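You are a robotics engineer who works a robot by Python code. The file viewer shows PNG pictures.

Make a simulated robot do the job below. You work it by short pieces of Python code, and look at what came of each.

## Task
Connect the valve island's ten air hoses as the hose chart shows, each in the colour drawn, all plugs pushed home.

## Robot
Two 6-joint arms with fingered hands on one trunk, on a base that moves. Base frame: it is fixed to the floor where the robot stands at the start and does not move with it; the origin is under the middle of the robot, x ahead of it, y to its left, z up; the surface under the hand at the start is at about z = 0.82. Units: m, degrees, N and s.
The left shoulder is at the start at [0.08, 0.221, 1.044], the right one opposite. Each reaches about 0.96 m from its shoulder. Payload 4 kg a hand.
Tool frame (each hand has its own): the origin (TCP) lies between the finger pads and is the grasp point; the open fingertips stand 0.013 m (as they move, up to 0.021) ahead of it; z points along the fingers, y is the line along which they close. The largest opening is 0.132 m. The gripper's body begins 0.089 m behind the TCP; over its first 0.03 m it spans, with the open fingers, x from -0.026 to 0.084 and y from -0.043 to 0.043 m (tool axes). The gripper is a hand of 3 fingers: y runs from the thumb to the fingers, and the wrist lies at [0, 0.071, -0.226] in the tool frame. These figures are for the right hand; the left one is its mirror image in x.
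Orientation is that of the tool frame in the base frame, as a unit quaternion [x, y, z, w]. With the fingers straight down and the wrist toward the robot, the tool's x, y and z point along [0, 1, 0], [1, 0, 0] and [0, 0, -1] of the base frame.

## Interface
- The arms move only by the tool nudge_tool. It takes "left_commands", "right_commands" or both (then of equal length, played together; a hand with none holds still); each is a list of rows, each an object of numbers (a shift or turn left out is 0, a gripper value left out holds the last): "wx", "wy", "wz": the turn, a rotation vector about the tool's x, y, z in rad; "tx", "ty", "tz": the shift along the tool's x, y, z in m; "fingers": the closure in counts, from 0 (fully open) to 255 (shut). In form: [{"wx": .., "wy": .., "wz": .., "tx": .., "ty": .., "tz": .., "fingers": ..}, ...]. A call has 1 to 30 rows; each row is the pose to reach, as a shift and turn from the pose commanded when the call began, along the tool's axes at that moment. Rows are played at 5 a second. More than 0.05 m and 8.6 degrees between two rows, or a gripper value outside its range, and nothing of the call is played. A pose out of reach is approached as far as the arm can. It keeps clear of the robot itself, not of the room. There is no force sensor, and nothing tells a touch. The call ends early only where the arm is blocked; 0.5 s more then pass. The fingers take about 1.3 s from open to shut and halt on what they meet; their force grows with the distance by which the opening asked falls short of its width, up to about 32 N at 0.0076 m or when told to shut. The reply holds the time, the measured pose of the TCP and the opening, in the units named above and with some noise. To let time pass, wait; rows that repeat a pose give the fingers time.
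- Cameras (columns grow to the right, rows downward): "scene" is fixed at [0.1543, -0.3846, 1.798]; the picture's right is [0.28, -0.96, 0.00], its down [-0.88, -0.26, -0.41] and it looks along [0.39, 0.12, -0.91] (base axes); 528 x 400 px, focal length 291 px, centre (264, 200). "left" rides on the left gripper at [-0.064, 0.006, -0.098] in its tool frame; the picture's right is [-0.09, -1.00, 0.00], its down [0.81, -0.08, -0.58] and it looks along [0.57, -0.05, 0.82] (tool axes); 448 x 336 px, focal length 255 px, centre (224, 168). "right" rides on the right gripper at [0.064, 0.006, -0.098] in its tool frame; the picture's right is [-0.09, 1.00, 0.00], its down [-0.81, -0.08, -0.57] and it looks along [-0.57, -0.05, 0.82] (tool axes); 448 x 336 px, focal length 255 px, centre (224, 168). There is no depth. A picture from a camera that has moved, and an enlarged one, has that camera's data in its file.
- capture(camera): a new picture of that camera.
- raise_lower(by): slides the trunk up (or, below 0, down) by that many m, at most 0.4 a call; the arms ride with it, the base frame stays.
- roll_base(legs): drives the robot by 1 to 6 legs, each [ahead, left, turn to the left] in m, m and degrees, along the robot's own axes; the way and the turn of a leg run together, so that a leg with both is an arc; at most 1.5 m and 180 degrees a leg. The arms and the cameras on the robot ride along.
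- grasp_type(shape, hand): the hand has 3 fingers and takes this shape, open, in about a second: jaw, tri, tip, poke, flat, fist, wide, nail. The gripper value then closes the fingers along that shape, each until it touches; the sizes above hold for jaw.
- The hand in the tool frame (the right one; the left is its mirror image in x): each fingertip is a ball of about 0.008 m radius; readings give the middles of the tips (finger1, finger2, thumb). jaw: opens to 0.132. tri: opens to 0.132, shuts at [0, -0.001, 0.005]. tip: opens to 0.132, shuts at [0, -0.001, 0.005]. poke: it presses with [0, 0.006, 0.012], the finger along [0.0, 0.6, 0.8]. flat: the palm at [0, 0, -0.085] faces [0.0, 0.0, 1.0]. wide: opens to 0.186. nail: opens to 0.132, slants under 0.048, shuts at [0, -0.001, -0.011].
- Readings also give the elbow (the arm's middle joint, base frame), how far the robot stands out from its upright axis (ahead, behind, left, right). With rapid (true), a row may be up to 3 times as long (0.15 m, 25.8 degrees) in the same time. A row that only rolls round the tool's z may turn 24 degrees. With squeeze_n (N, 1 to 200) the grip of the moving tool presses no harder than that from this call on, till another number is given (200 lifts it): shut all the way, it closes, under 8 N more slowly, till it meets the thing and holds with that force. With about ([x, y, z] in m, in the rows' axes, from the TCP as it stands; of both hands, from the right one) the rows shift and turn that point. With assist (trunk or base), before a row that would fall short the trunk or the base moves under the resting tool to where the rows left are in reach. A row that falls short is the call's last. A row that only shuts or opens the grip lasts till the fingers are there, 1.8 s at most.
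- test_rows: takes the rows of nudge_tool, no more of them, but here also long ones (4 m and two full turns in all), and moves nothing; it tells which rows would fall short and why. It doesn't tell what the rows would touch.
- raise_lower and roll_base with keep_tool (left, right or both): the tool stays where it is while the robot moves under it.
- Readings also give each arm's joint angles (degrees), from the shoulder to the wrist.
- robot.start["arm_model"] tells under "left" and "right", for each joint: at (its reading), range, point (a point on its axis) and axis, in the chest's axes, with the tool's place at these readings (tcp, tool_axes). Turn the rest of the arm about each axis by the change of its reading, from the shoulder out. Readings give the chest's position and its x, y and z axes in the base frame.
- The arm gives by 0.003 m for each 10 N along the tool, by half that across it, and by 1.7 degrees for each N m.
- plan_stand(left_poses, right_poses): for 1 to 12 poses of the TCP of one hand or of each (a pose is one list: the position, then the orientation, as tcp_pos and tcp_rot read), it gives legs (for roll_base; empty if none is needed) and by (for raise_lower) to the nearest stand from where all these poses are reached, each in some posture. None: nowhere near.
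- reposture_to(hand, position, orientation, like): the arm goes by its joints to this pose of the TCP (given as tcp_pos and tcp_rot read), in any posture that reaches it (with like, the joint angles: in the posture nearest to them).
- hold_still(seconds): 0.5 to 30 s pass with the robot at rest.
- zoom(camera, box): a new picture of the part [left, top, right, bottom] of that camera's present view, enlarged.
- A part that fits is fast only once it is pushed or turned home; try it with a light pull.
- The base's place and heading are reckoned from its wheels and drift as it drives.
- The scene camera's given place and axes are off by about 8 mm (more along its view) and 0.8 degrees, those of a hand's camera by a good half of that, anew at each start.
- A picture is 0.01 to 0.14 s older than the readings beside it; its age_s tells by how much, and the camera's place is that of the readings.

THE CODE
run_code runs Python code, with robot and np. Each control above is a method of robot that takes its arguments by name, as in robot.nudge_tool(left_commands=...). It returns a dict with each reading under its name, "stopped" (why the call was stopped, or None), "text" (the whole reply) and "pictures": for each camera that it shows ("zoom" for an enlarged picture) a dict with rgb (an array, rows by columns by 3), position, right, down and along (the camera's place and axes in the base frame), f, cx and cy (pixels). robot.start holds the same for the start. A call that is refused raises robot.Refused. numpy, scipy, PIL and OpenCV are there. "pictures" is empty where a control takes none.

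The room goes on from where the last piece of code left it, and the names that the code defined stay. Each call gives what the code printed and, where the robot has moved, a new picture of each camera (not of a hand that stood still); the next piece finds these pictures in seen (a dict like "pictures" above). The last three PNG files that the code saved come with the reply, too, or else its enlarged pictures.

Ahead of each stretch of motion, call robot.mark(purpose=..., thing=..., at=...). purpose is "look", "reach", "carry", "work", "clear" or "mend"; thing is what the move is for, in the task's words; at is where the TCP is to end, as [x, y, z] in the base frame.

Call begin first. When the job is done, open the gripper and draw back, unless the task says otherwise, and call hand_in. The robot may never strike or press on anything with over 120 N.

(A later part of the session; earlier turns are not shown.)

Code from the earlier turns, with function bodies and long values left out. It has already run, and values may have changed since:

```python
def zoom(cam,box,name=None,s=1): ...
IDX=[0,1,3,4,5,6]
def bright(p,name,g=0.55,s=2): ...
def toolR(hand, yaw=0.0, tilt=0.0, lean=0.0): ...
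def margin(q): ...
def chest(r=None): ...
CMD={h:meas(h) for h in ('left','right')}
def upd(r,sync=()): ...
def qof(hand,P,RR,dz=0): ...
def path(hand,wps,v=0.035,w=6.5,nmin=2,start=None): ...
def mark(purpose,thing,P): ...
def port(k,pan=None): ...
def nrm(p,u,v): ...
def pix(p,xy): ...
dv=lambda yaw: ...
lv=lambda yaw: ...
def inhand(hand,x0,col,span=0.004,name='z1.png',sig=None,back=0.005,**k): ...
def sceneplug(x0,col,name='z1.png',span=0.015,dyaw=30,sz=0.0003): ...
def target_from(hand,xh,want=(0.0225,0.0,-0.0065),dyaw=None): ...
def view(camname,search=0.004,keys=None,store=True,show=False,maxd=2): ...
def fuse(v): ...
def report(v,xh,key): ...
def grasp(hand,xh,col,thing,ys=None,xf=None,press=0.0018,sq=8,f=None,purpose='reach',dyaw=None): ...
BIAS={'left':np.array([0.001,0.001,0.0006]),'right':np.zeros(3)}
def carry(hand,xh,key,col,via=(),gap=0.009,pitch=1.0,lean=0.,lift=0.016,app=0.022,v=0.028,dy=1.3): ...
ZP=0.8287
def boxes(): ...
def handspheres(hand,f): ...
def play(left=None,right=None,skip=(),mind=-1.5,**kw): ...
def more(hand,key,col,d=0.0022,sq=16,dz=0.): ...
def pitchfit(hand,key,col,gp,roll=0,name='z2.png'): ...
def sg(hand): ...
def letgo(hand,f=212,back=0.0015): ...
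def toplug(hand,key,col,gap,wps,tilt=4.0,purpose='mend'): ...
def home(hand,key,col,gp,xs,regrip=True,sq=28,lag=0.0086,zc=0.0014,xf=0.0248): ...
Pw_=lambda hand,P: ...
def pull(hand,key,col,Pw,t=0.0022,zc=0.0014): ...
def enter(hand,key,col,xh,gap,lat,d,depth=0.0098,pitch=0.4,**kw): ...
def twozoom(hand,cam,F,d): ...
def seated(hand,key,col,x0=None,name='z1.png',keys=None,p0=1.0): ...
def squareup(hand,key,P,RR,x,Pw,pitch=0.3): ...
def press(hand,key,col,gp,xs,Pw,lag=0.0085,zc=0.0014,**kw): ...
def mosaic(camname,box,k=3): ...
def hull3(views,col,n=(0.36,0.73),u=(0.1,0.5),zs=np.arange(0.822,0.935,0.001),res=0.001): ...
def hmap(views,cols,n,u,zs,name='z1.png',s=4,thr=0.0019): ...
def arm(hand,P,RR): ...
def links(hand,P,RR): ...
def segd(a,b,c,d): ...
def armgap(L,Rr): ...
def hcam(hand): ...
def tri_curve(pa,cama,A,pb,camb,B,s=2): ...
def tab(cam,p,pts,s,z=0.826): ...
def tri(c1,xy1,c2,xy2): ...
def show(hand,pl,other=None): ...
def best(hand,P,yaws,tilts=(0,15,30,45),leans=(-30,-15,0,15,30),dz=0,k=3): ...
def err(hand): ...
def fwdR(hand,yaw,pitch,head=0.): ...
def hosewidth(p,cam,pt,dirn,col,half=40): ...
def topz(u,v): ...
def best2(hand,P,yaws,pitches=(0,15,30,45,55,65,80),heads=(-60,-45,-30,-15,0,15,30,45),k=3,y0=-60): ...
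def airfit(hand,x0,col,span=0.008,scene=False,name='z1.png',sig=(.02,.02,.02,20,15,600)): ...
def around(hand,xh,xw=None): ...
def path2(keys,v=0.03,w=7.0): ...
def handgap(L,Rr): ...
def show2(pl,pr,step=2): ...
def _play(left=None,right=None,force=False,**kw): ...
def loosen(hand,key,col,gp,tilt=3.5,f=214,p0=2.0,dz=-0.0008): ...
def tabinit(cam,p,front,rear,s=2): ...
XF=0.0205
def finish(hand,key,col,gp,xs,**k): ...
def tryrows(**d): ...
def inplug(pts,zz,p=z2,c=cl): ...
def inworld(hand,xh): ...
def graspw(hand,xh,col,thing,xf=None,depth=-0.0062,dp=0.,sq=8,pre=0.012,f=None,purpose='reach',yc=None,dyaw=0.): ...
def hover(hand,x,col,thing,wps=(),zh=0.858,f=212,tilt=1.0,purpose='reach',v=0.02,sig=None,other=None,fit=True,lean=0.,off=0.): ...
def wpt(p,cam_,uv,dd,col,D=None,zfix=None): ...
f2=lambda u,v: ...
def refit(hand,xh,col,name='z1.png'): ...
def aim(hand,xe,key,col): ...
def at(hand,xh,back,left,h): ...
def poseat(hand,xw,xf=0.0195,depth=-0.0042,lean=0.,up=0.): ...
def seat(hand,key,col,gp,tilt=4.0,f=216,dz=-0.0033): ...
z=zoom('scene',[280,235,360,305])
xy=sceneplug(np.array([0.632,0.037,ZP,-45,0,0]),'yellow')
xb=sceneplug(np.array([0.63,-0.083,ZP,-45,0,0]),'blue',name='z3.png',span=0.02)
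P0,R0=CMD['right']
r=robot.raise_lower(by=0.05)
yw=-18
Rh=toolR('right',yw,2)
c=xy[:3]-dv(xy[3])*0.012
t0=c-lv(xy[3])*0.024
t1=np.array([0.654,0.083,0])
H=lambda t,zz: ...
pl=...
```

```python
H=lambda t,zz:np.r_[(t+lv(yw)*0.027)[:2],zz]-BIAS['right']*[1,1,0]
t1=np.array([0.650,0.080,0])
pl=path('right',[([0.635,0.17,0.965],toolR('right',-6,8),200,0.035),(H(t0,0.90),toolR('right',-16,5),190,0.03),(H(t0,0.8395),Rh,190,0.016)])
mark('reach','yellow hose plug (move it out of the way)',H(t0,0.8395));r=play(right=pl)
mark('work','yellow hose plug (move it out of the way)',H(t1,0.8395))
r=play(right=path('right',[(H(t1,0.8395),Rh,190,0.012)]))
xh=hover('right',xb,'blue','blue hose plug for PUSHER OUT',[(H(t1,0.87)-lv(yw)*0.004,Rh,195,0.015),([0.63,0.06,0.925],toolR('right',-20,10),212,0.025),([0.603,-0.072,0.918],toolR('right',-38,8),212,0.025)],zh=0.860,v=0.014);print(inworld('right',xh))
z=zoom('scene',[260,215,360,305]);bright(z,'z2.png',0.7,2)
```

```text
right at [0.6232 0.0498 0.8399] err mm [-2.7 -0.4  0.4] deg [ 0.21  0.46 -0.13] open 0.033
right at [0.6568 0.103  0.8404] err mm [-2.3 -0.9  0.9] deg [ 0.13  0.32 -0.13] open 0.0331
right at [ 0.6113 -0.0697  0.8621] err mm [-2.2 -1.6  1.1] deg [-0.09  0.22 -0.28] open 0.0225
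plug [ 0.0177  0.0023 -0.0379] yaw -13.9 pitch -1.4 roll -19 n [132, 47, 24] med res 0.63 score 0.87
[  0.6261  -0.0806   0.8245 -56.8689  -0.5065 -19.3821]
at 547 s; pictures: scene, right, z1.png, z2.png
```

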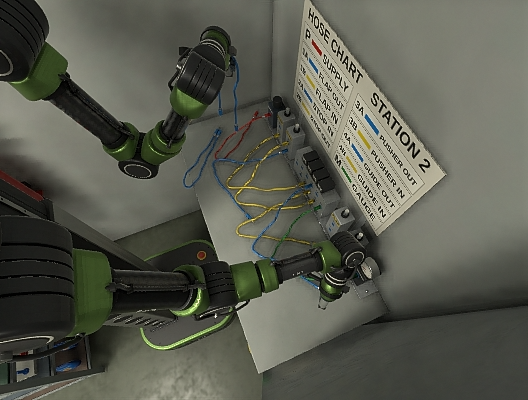

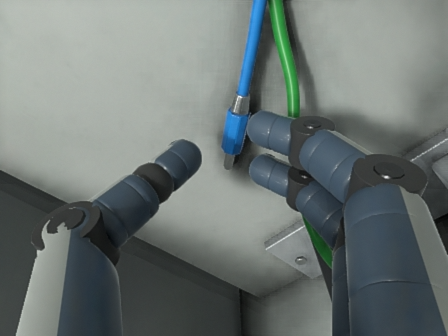

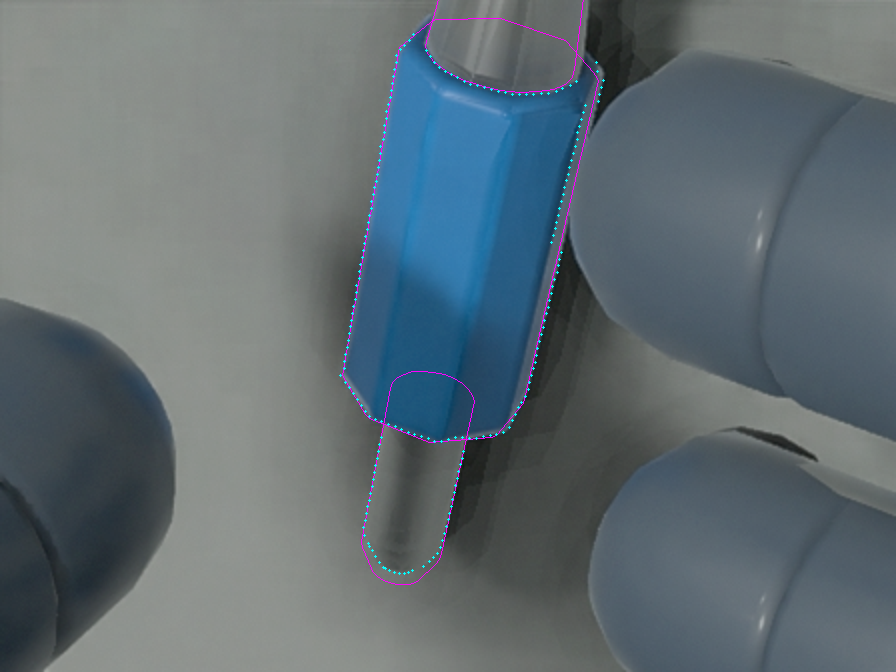

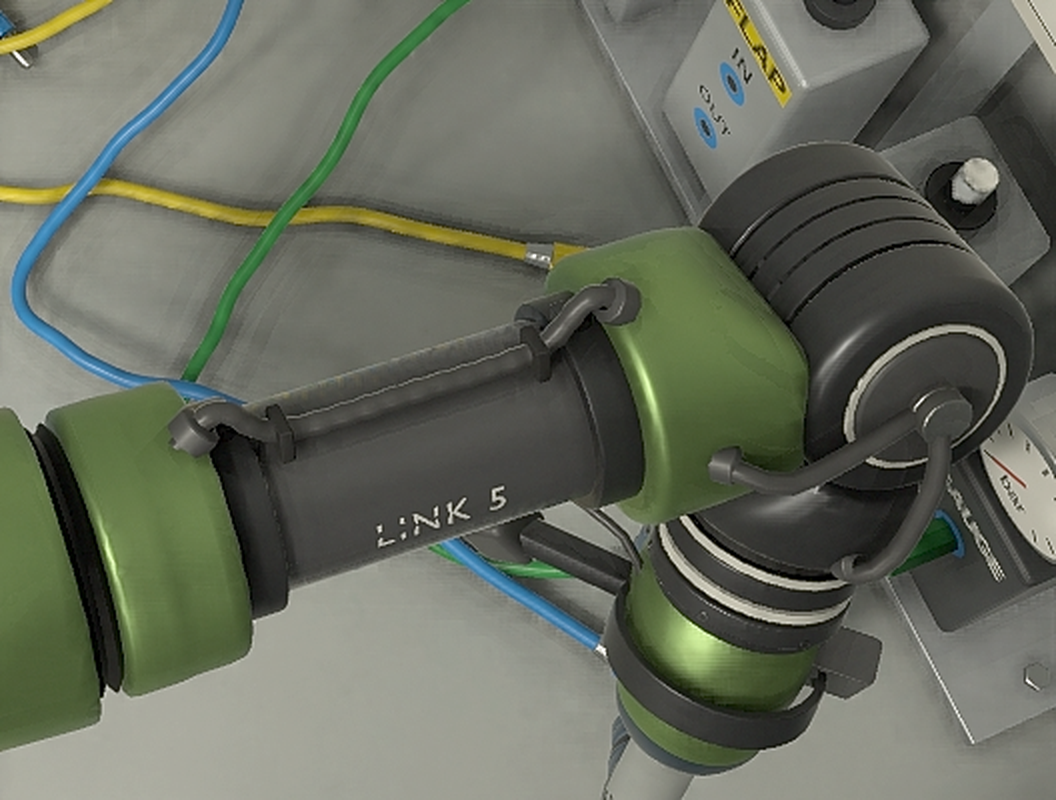

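```python
xq=xh.copy();xq[2]=-0.034;xq[0]-=0.002;xq[4]=-6
for i in range(2): xq=inhand('right',xq,'blue',span=0.003*(1-i),dyaw=4,sig=[.02,.02,.003,20,6,600],back=0.008)
print(inworld('right',xq))
for y in (-45,-50,-55): print(margin(qof('right',np.array([0.613,-0.062,0.836]),toolR('right',y,1))))
```

```text
plug [ 0.0153  0.0025 -0.0349] yaw -13.7 pitch -5.5 roll 19 n [130, 43, 26] med res 0.34 score 0.87
plug [ 0.0155  0.0025 -0.0351] yaw -13.7 pitch -5.4 roll 20 n [131, 42, 26] med res 0.32 score None
[  0.6246  -0.0789   0.8273 -56.6644  -4.4334  19.5506]
9.229691689455564
7.418914438501119
5.775802797115048
at 547 s; pictures: z1.png
```

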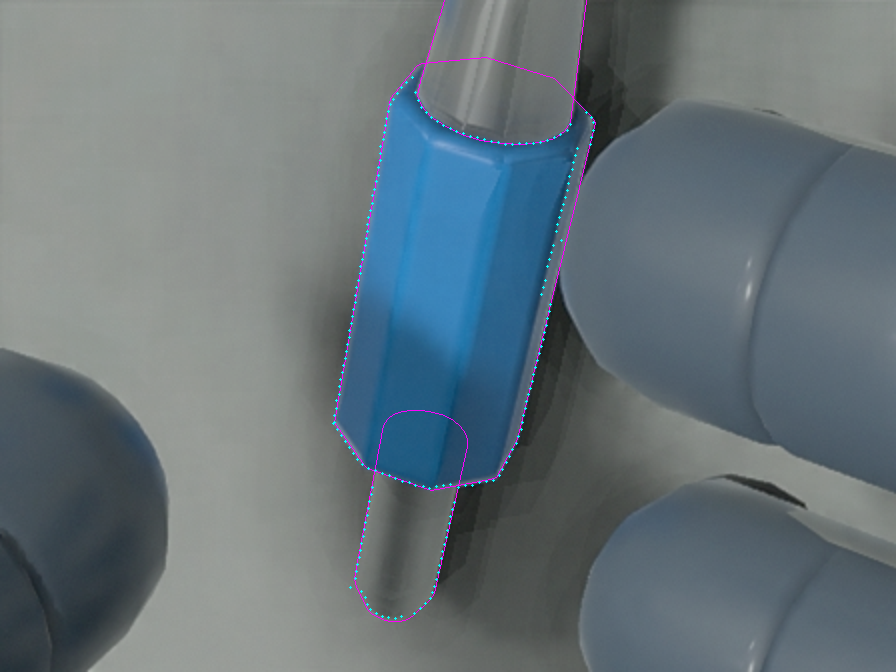

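```python
g,Rg=target_from('right',xq,(0.0215,-0.0007,-0.0068),dyaw=-10);g=g+[0,0,0.009]
mark('reach','blue hose plug for PUSHER OUT',g-[0,0,0.01]);r=play(right=path('right',[(g,Rg,210,0.008)]))
xh=inhand('right',[0.0215,-0.0007,-0.0158,-3.7,-5,20],'blue',span=0.008,dyaw=12,sig=[.02,.02,.002,20,5,600],back=0.008);print(inworld('right',xh))
```

```text
right at [ 0.6123 -0.0618  0.8422] err mm [-2.1 -2.3  0.6] deg [ 0.21 -0.3  -0.11] open 0.0228
plug [ 0.0159  0.0014 -0.0158] yaw -13.8 pitch -4.7 roll 12 n [115, 39, 22] med res 0.18 score 0.86
[  0.6233  -0.0738   0.8267 -66.5825  -3.8492  11.8316]
at 548 s; pictures: scene, right, z1.png
```

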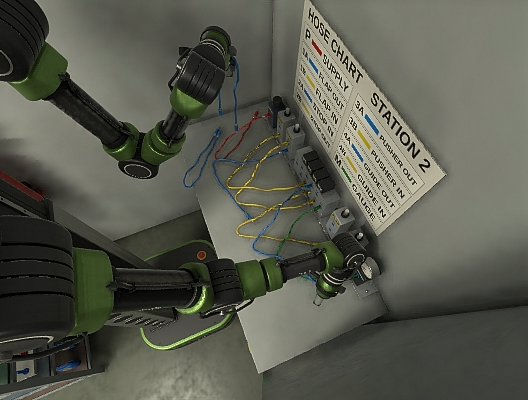

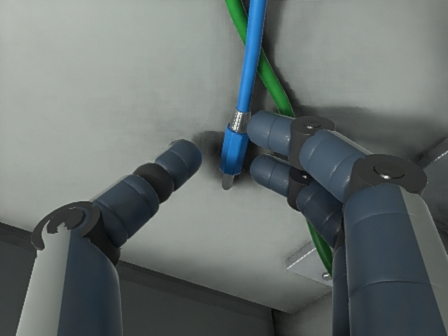

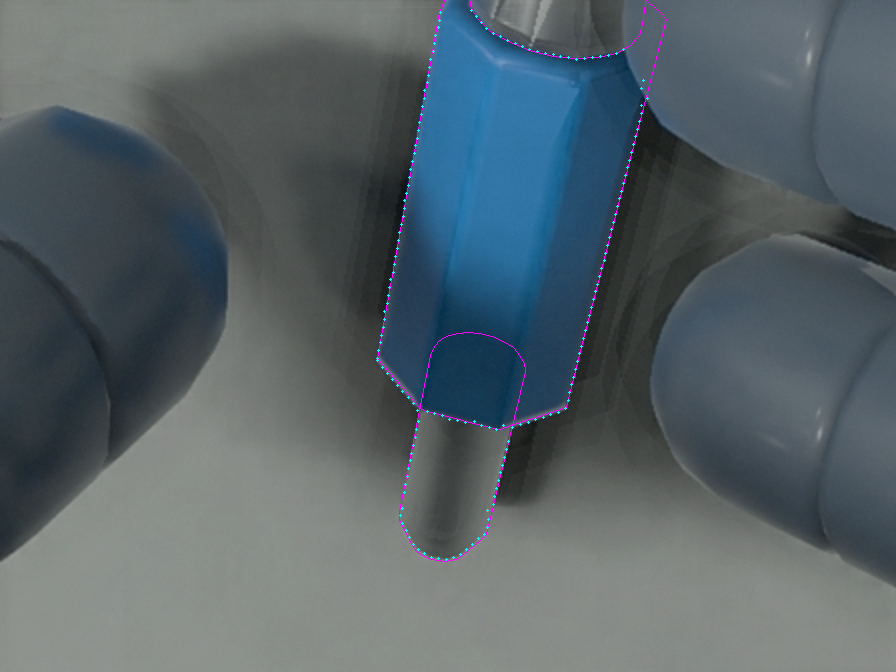

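```python
cr=hcam('right');za=zoom('right',[190,0,330,150]);bright(za,'z2.png',0.7,2);pa=seen['right']
xw=inworld('right',xh);F=xw[:3];yw=xw[3]
for (u,v),dd in (((238,18),(.45,1)),((268,75),(.55,1)),((277,92),(.55,1)),((284,105),(.45,1))):
    X=wpt(za,cr,pix(za,nrm(pa,u,v)),dd,'green',D=0.0059);print(X,'along %.1f left %.1f'%((X-F)@dv(yw)*1e3,(X-F)@lv(yw)*1e3))
for (u,v),dd in (((257,15),(-.1,1)),((250,65),(-.15,1)),((245,100),(-.2,1))):
    X=wpt(za,cr,pix(za,nrm(pa,u,v)),dd,'blue',D=0.0059);print('b',X,'along %.1f left %.1f'%((X-F)@dv(yw)*1e3,(X-F)@lv(yw)*1e3))
for y in (-55,-60,-66): print(margin(qof('right',np.array([0.613,-0.056,0.834]),toolR('right',y,0))))
```

```text
[ 0.5893 -0.012   0.8143] along -70.2 left -6.6
[ 0.6144 -0.0249  0.8151] along -48.4 left 11.3
[ 0.6224 -0.0285  0.8182] along -41.9 left 17.2
[ 0.629  -0.0318  0.8195] along -36.3 left 22.0
b [ 0.5922 -0.007   0.8321] along -73.7 left -2.0
b [ 0.6023 -0.0239  0.8244] along -54.1 left 0.6
b [ 0.6099 -0.039   0.8222] along -37.3 left 1.6
5.702189477076516
4.29384385180785
2.827292095928115
at 548 s; pictures: z2.png
```

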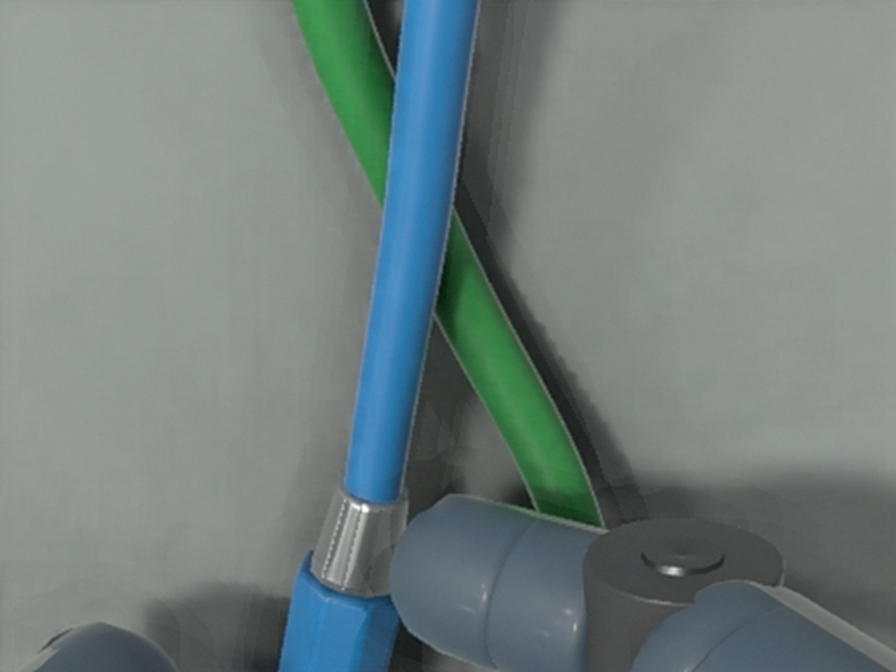

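```python
g,Rg=target_from('right',xh,(0.021,0.0005,-0.0068),dyaw=-7.5);g=g-[0,0,0.0012]
P0,R0=CMD['right']
mark('reach','blue hose plug for PUSHER OUT',g)
r=play(right=path('right',[(g+[0,0,0.009],Rg,220,0.006),(g,Rg,220,0.005)])+[(g,Rg,255)]*2,squeeze_n=8);print(r['right_fingertips'])
xh=inhand('right',[0.021,0,-0.0065,-3,-3,12],'blue',span=0.004,dyaw=8,sig=[.01,.01,.001,10,3,600]);xh=refit('right',xh,'blue')
```

```text
right at [ 0.6137 -0.054   0.8356] err mm [-0.7 -0.5  4.3] deg [ 0.23 -0.26 -0.4 ] open 0.0063
[[0.0121, 0.0129, 0.0047], [-0.0118, 0.0114, 0.0059], [0.0004, -0.0113, 0.0034]]
plug [ 0.0184 -0.0014 -0.0072] yaw -7.2 pitch -6.8 roll 7 n [82, 34, 28] med res 0.57 score 0.75
plug [ 0.0198 -0.0016 -0.0088] yaw -7.3 pitch -5.8 roll 11 n [85, 36, 29] med res 0.51 score None
at 551 s; pictures: scene, right, z1.png
```

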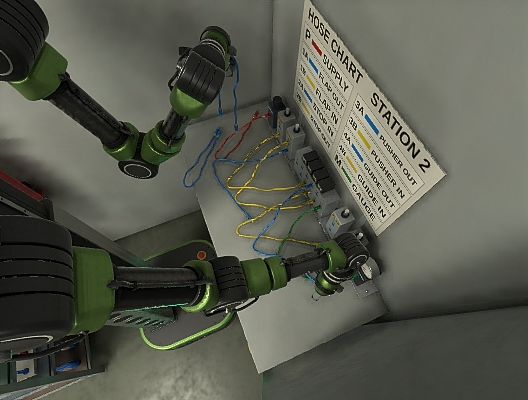

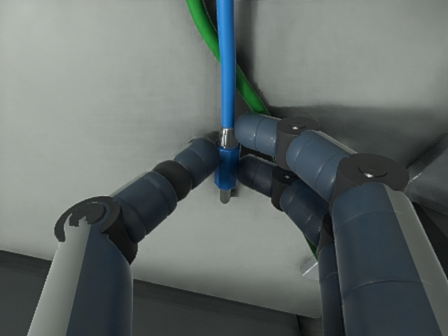

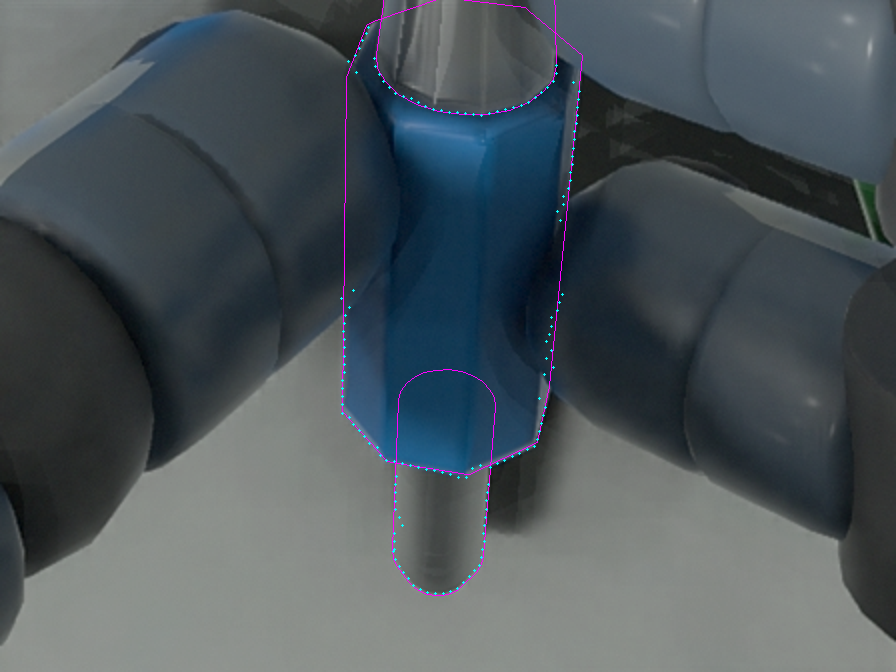

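```python
P0,R0=CMD['right'];mark('carry','blue hose plug to PUSHER OUT',port('PUSHER OUT')-[0.045,0,0])
r=play(right=path('right',[(P0+[0,0,0.018],toolR('right',-57,2),255,0.005)]));print(r['right_fingertips'])
xh=inhand('right',[0.019,-0.001,-0.007,-5,-4,12],'blue',span=0.004,dyaw=8,sig=[.01,.01,.001,10,4,600]);xh=refit('right',xh,'blue')
```

```text
right at [ 0.6114 -0.0533  0.8499] err mm [-3.   0.2  0.6] deg [-0.21  0.04 -0.39] open 0.0054
[[0.0121, 0.0129, 0.0047], [-0.0121, 0.0112, 0.006], [0.0004, -0.0113, 0.0034]]
plug [ 0.0184 -0.0019 -0.0079] yaw -7.6 pitch -7.8 roll 6 n [83, 34, 29] med res 0.61 score 0.74
plug [ 0.0201 -0.0021 -0.0098] yaw -7.6 pitch -6.7 roll 12 n [82, 34, 30] med res 0.54 score None
at 553 s; pictures: scene, right, z1.png
```

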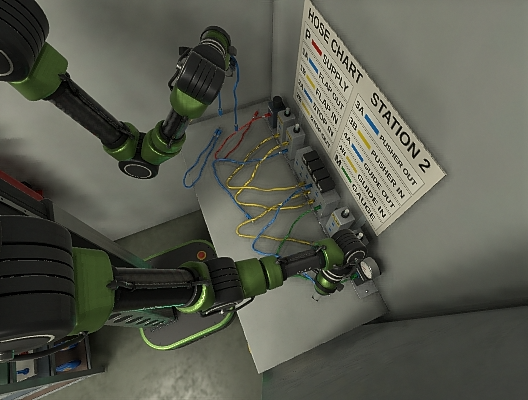

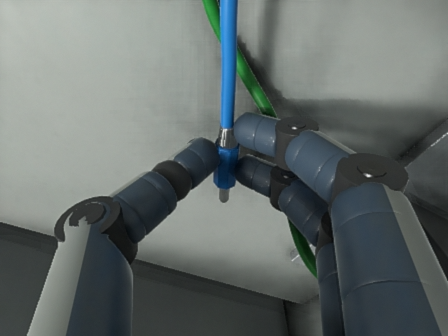

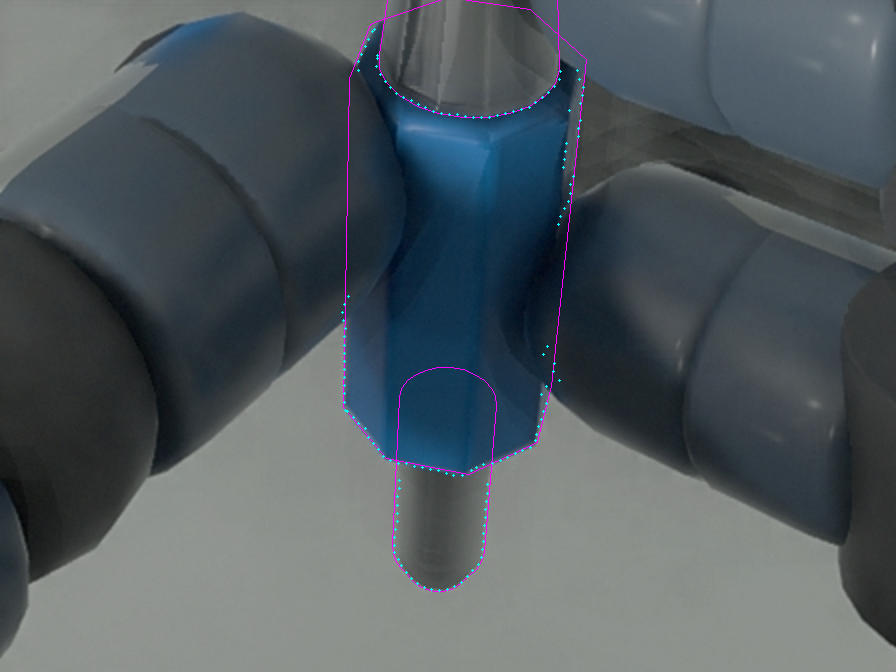

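```python
xh[0]=0.019;xh[2]=-0.0086;xh[4]=-7.3
via=[([0.613,-0.052,0.89],toolR('right',-48,8)),([0.625,-0.035,0.922],toolR('right',-32,13)),([0.645,0.012,0.915],toolR('right',-10,12))]
xh,gap,lat,d=carry('right',xh,'PUSHER OUT','blue',via=via,dy=0.0,v=0.012,app=0.014,lift=0,pitch=1.0)
z=zoom('scene',[240,205,370,320]);bright(z,'z2.png',0.7,2)
```

```text
right at [0.6741 0.0207 0.8743] err mm [-3.9 -0.3  0.3] deg [-0.09  0.18 -0.42] open 0.0054
[[0.0121, 0.0129, 0.0047], [-0.0121, 0.0112, 0.006], [0.0004, -0.0113, 0.0034]]
plug [ 0.0201 -0.0021 -0.0098] yaw -8.2 pitch -6.2 roll 9 n [87, 36, 25] med res 0.63 score None
right {'PUSHER IN': [-0.95, -2.02, 8.586, 120], 'PUSHER OUT': [-0.88, -2.32, 8.55, 103]}
PUSHER OUT tip gap 9.3 mm, off u -2.17 z 1.89, yaw -0.9 pitch 1.9; body gap 25.0 | hand-cmd [-2.4  0.   1.5]
at 557 s; pictures: scene, right, z1.png, z2.png
```

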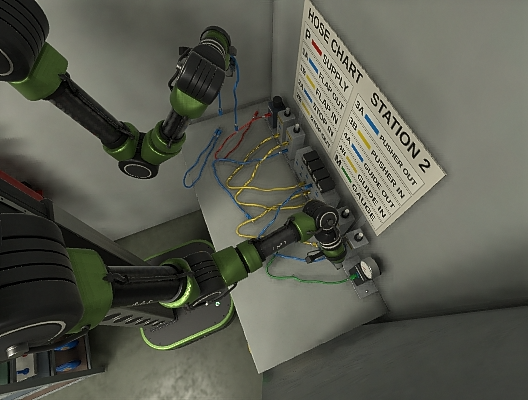

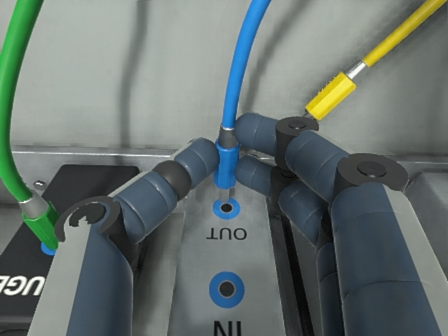

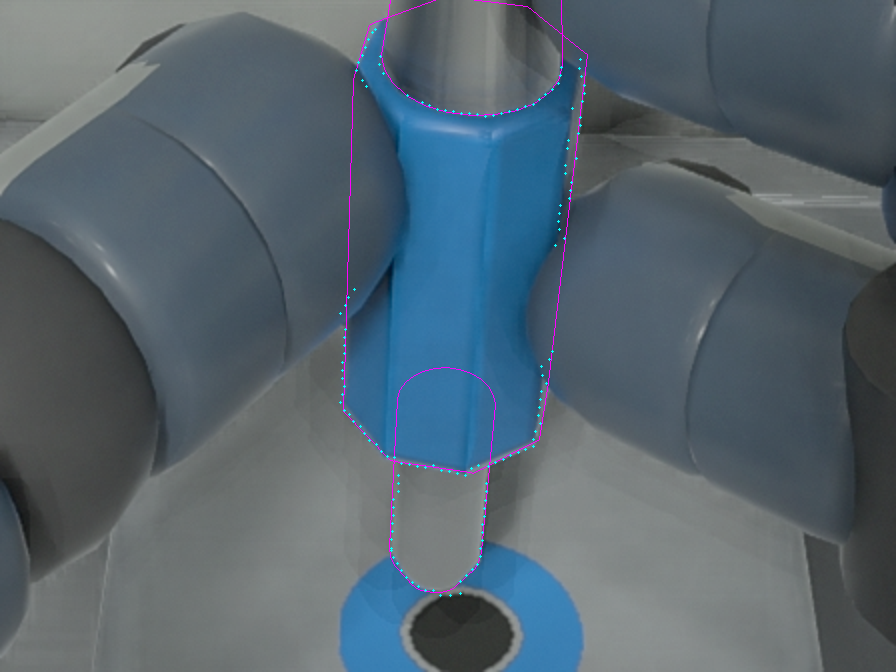

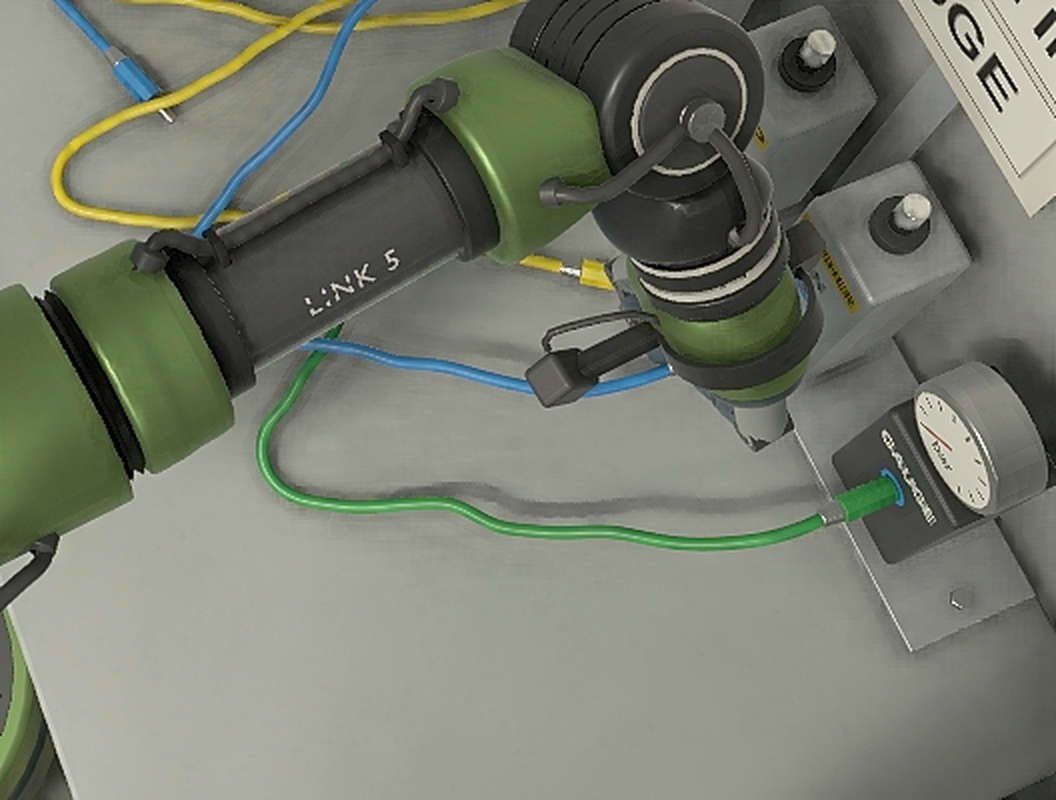

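```python
BIAS['right']=np.array([-0.002,0.,0.0008])
xq=xh.copy();xq[:3]=[0.0189,-0.0020,-0.0084];xq[4]=-6.8
v=view('right',0.004);fuse(v);gap,lat,d=report(v,xq,'PUSHER OUT')
gp,xs,Pw=enter('right','PUSHER OUT','blue',xq,gap,lat,d,pitch=0.8,depth=0.0092)
```

```text
PUSHER OUT tip gap 10.7 mm, off u -2.19 z 2.93, yaw -0.9 pitch 1.3; body gap 26.4 | hand-cmd [-2.4  0.   1.5]
right near: {'PUSHER': 5.3}
right at [0.691  0.0214 0.8717] err mm [-7.  -0.9  0.3] deg [ 0.17  0.52 -0.43] open 0.0053
[[0.0121, 0.0129, 0.0047], [-0.0121, 0.0112, 0.006], [0.0004, -0.0113, 0.0034]]
PUSHER OUT body gap 9.8 mm off [-0.1 -0.9] yaw 0.5 pitch 6.6 nfer 23 ring (8.46, 68) | in hand [20.  -1.8 -8.4] [-7.6 -0.7] hand-socket [-30.7  -1.    5. ] hand-cmd [-6.7 -0.6  0.9]
at 559 s; pictures: scene, right, z1.png
```

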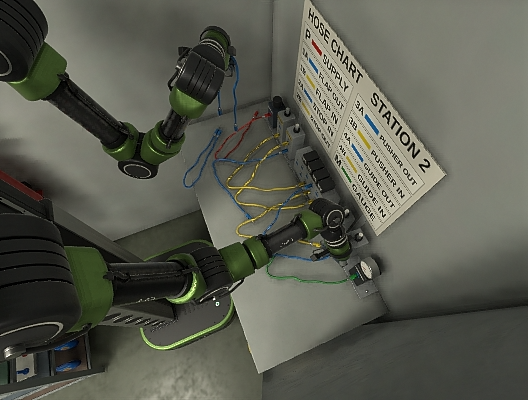

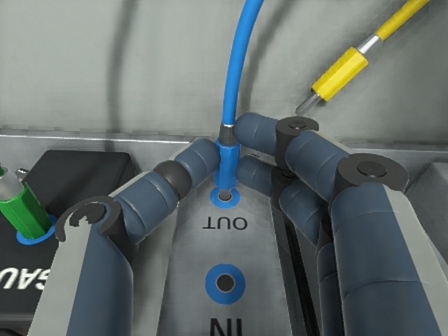

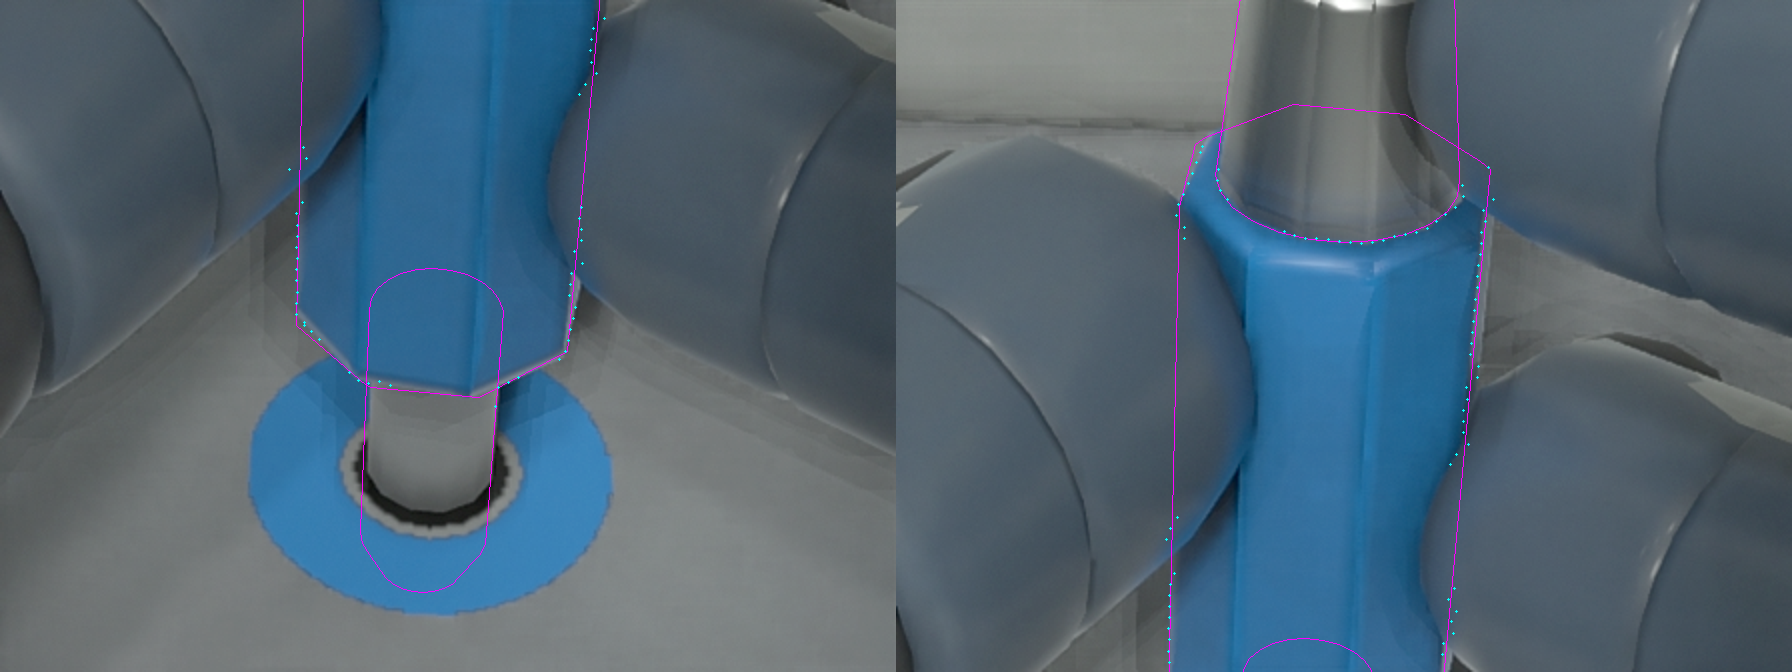

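```python
P0,R0=CMD['right'];P1=P0+[-0.001,0.0003,0.0022];P2=P0+[0.0002,0.0003,0.003]
mark('work','blue hose plug into PUSHER OUT',P2);r=play(right=[(P1,R0,255),(P2,R0,255)],mind=-4)
gp,xs,Pw=seated('right','PUSHER OUT','blue')
```

```text
right near: {'PUSHER': 5.1}
right at [0.6949 0.0226 0.8737] err mm [-3.3 -0.  -0.7] deg [ 0.17  0.52 -0.43] open 0.0053
PUSHER OUT body gap 5.7 mm off [-0.1 -0.4] yaw -0.1 pitch 4.2 nfer 22 ring (8.451, 68) | in hand [ 20.5  -2.1 -10.1] [-8.1 -3.1] hand-socket [-27.5  -0.6   7. ] hand-cmd [-3.6 -0.5 -0. ]
at 559 s; pictures: scene, z1.png
```

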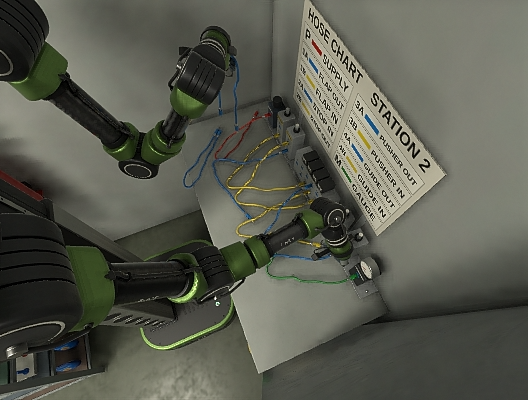

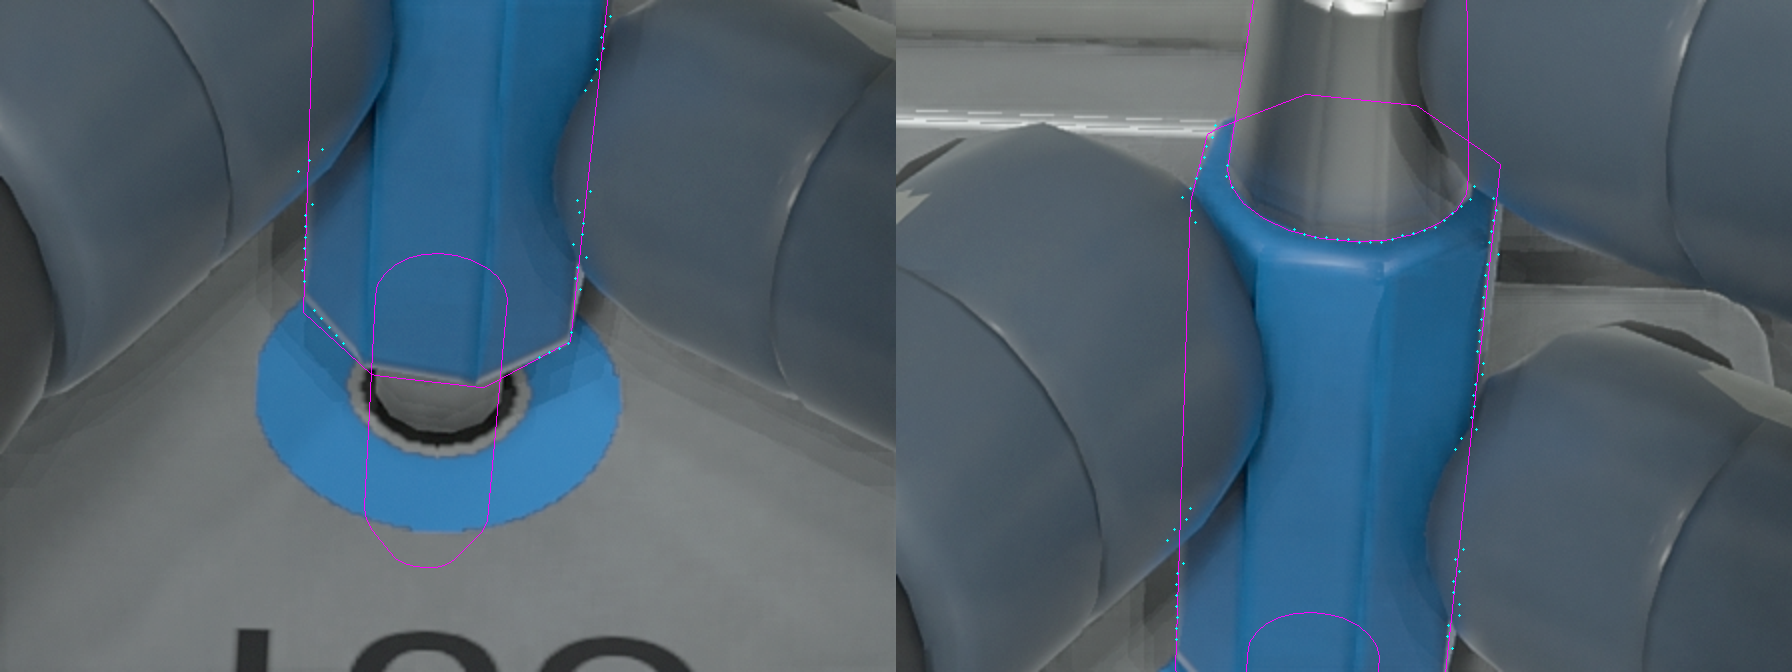

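```python
gp,xs,Pw=seat('right','PUSHER OUT','blue',gp,tilt=3.5,dz=-0.0028)
```

```text
right near: {'FLAP': 13.3, 'PUSHER': 5.6}
right at [0.6904 0.0232 0.8683] err mm [-2.8 -0.8 -0.6] deg [-0.06  0.06 -0.09] open 0.021
PUSHER OUT body gap 5.1 mm off [ 0.1 -0.5] yaw -1.3 pitch 4.8 nfer 25 ring (8.479, 68) | in hand [25.1 -1.3 -4.4] [-3.7  1.4] hand-socket [-30.5   0.8   2.4] hand-cmd [-1.6 -0.5  0.8]
at home: {'FLAP': 9.4, 'PUSHER': 3.6}
right near: {'FLAP': 3.3, 'PUSHER': -5.8, 'dial': 13.9}
right at [0.6977 0.0205 0.8703] err mm [-10.1  -3.6  -1.6] deg [-0.01  0.73 -0.19] open 0.0074
[[0.0132, 0.0102, 0.0049], [-0.0119, 0.0119, 0.0054], [-0.0001, -0.0108, 0.0032]]
PUSHER OUT body gap -0.9 mm off [0.1 0.1] yaw -1.0 pitch -0.1 nfer 20 ring (8.483, 68) | in hand [24.4 -0.4 -4. ] [-3.4 -2.8] hand-socket [-23.7  -0.2   2.9] hand-cmd [-9.5 -1.6 -1.8]
right near: {'FLAP': 4.0, 'PUSHER': -4.6, 'dial': 14.8}
right at [0.6973 0.022  0.8692] err mm [ 0.1 -2.3 -1.3] deg [ 0.25 -0.04 -0.18] open 0.0074
PUSHER OUT body gap -0.8 mm off [0.2 0.1] yaw -1.3 pitch -0.5 nfer 19 ring (8.475, 68) | in hand [25.  -0.7 -4.2] [-3.7 -4. ] hand-socket [-24.4   0.2   2.7] hand-cmd [ 0.5 -1.3 -0.5]
DONE PUSHER OUT
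at 566 s; pictures: scene, right, z1.png, z2.png
```

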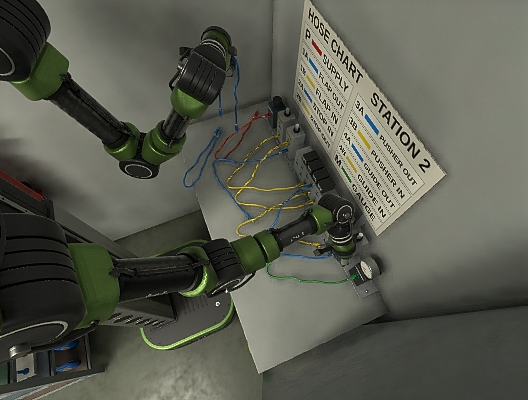

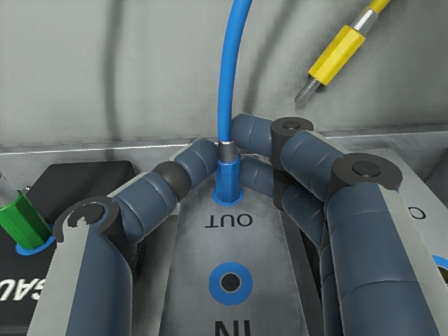

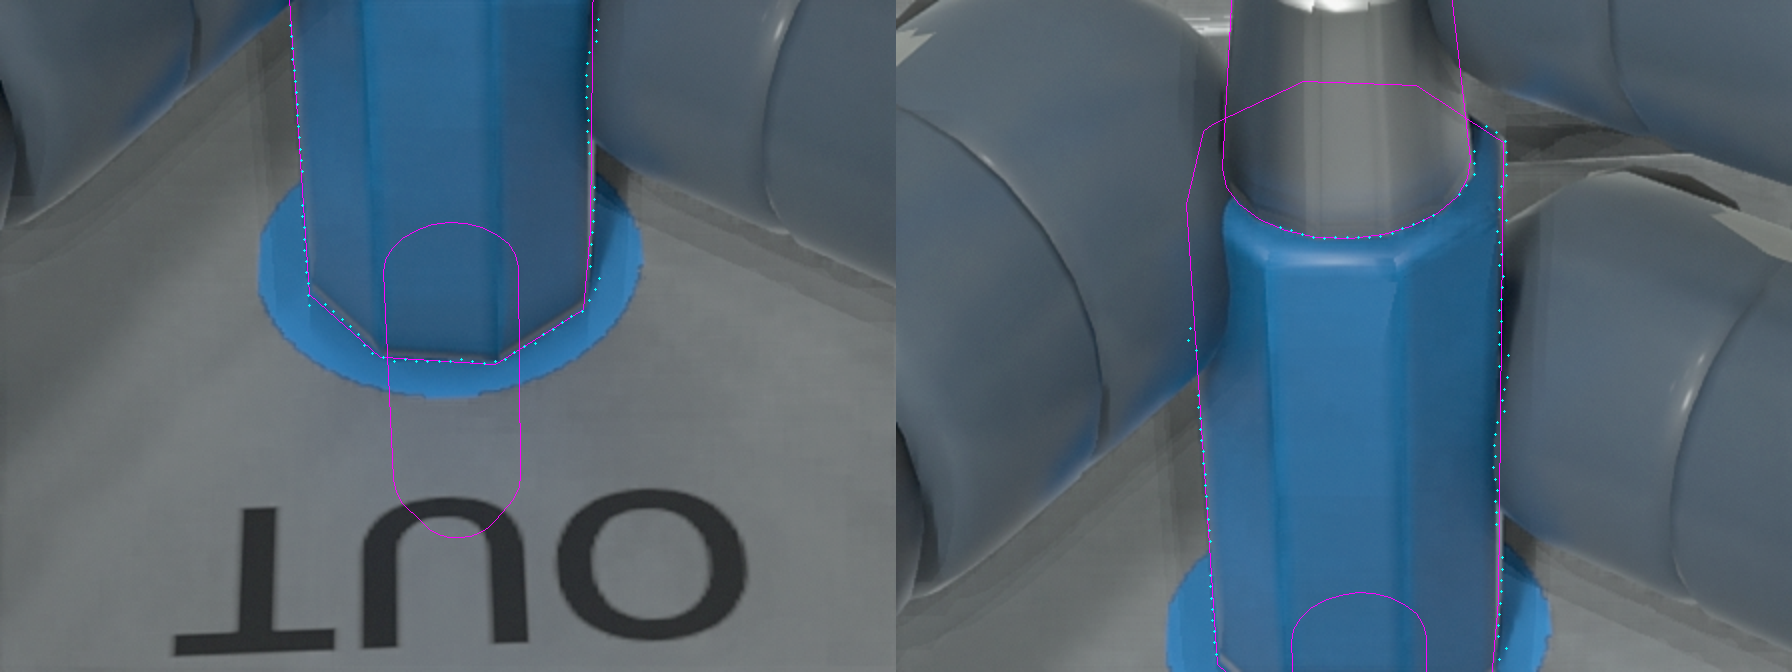

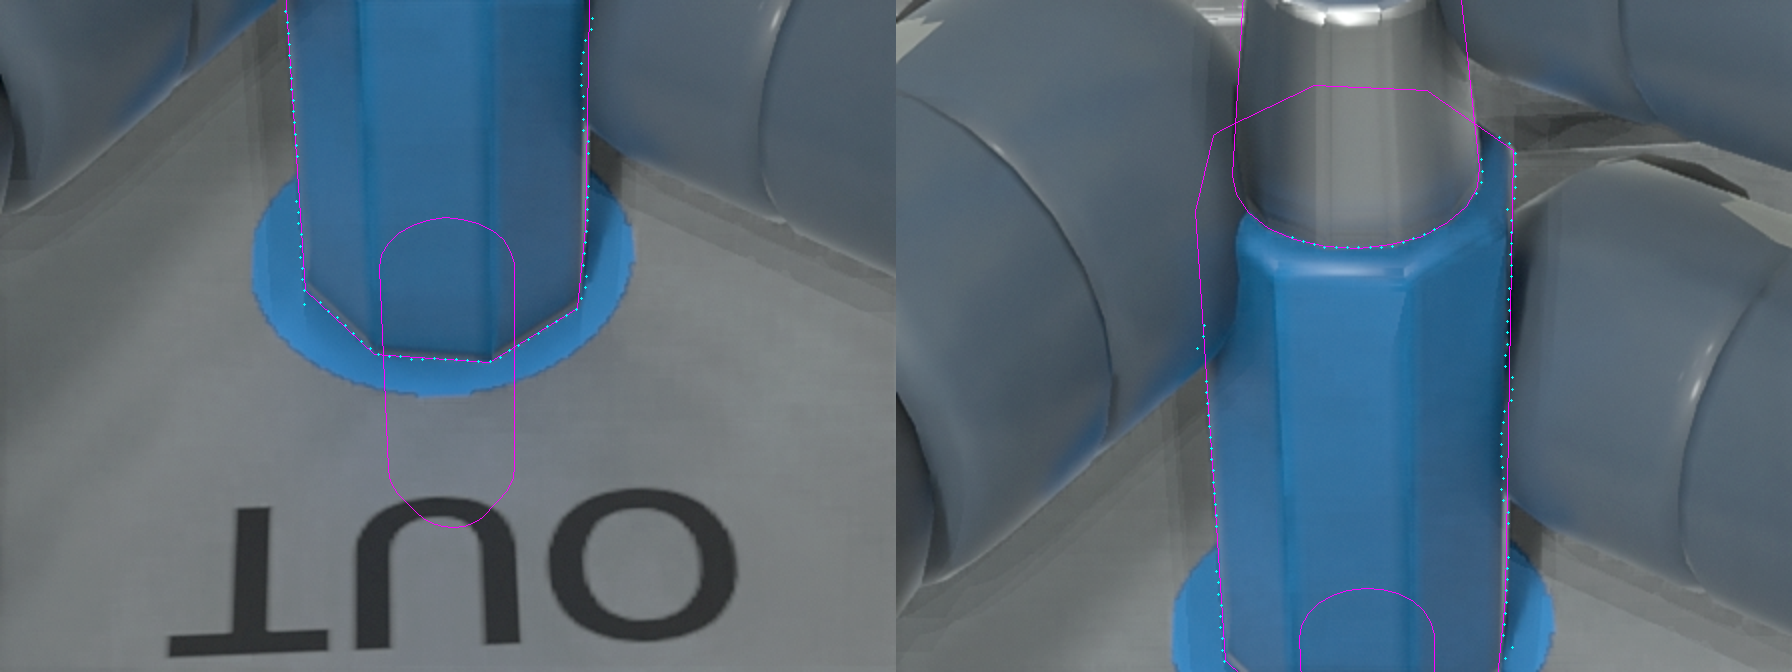

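```python
pa=seen['right'];cr=hcam('right');x=tabinit(cr,pa,(319,77),(352,33),1);print(x)
wps=letgo('right')
print(margin(qof('right',np.r_[(x[:3]-XF*dv(x[3]))[:2],0.86],toolR('right',x[3],1))))
xh=hover('right',x,'yellow','yellow hose plug for PUSHER IN',wps+[([0.675,0.065,0.897],toolR('right',-15,5),212,0.018)],zh=0.859,v=0.014,sig=[.02,.02,.002,20,2,600]);print(inworld('right',xh))
```

```text
[  0.676    0.0731   0.8287 -31.0257   0.       0.    ]
right near: {'FLAP': 8.2, 'PUSHER': 3.5, 'plug PUSHER OUT': 3.0}
right at [0.6965 0.024  0.8695] err mm [-2.2 -0.2 -1. ] deg [ 0.14 -0.09 -0.03] open 0.0226
8.214705484408455
right near: {'FLAP': 8.7, 'PUSHER': 4.1, 'plug PUSHER OUT': 3.0}
right at [0.6591 0.0841 0.858 ] err mm [-1.3  0.5 -0.2] deg [ 0.05  0.19 -0.11] open 0.0226
plug [ 0.0217  0.0007 -0.029 ] yaw -4.4 pitch 2.7 roll -20 n [132, 48, 23] med res 0.17 score 0.91
[  0.6784   0.0732   0.8293 -35.5119   3.5291 -19.7524]
at 569 s; pictures: scene, right, z1.png
```

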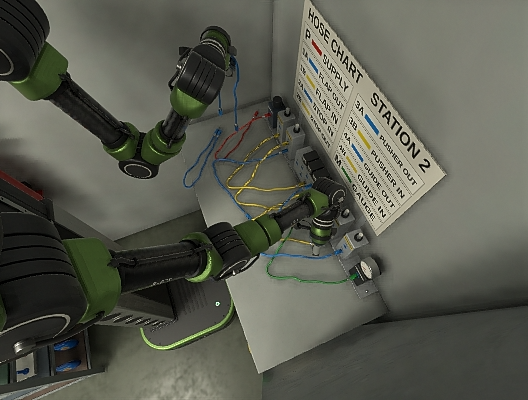

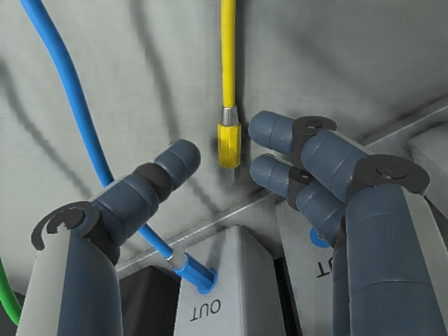

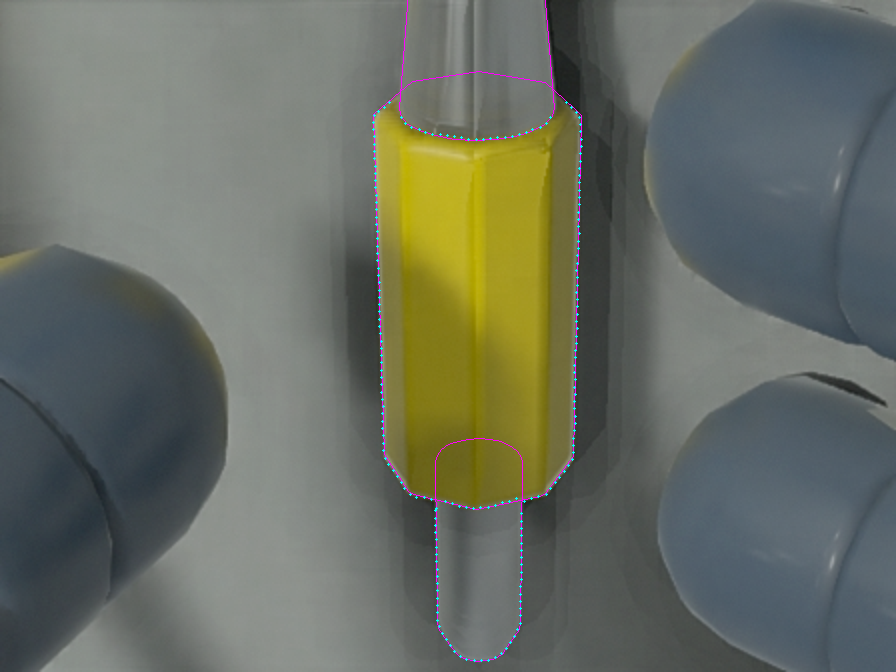

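```python
xh=grasp('right',xh,'yellow','yellow hose plug for PUSHER IN',press=0.0018,xf=0.0215,dyaw=-2.2);xh=refit('right',xh,'yellow')
```

```text
right at [0.6602 0.0848 0.8348] err mm [-2.  -0.4  0.6] deg [-0.12 -0.08  0.06] open 0.0048
[[0.0118, 0.0104, 0.0059], [-0.0124, 0.0101, 0.0055], [0.0001, -0.0129, 0.0046]]
plug [ 0.02   -0.0018 -0.0063] yaw -4.3 pitch 0.0 roll -15 n [83, 39, 26] med res 0.33 score 0.75
plug [ 0.0206 -0.0018 -0.0069] yaw -4.3 pitch 0.8 roll -17 n [85, 39, 26] med res 0.33 score None
at 572 s; pictures: scene, right, z1.png
```

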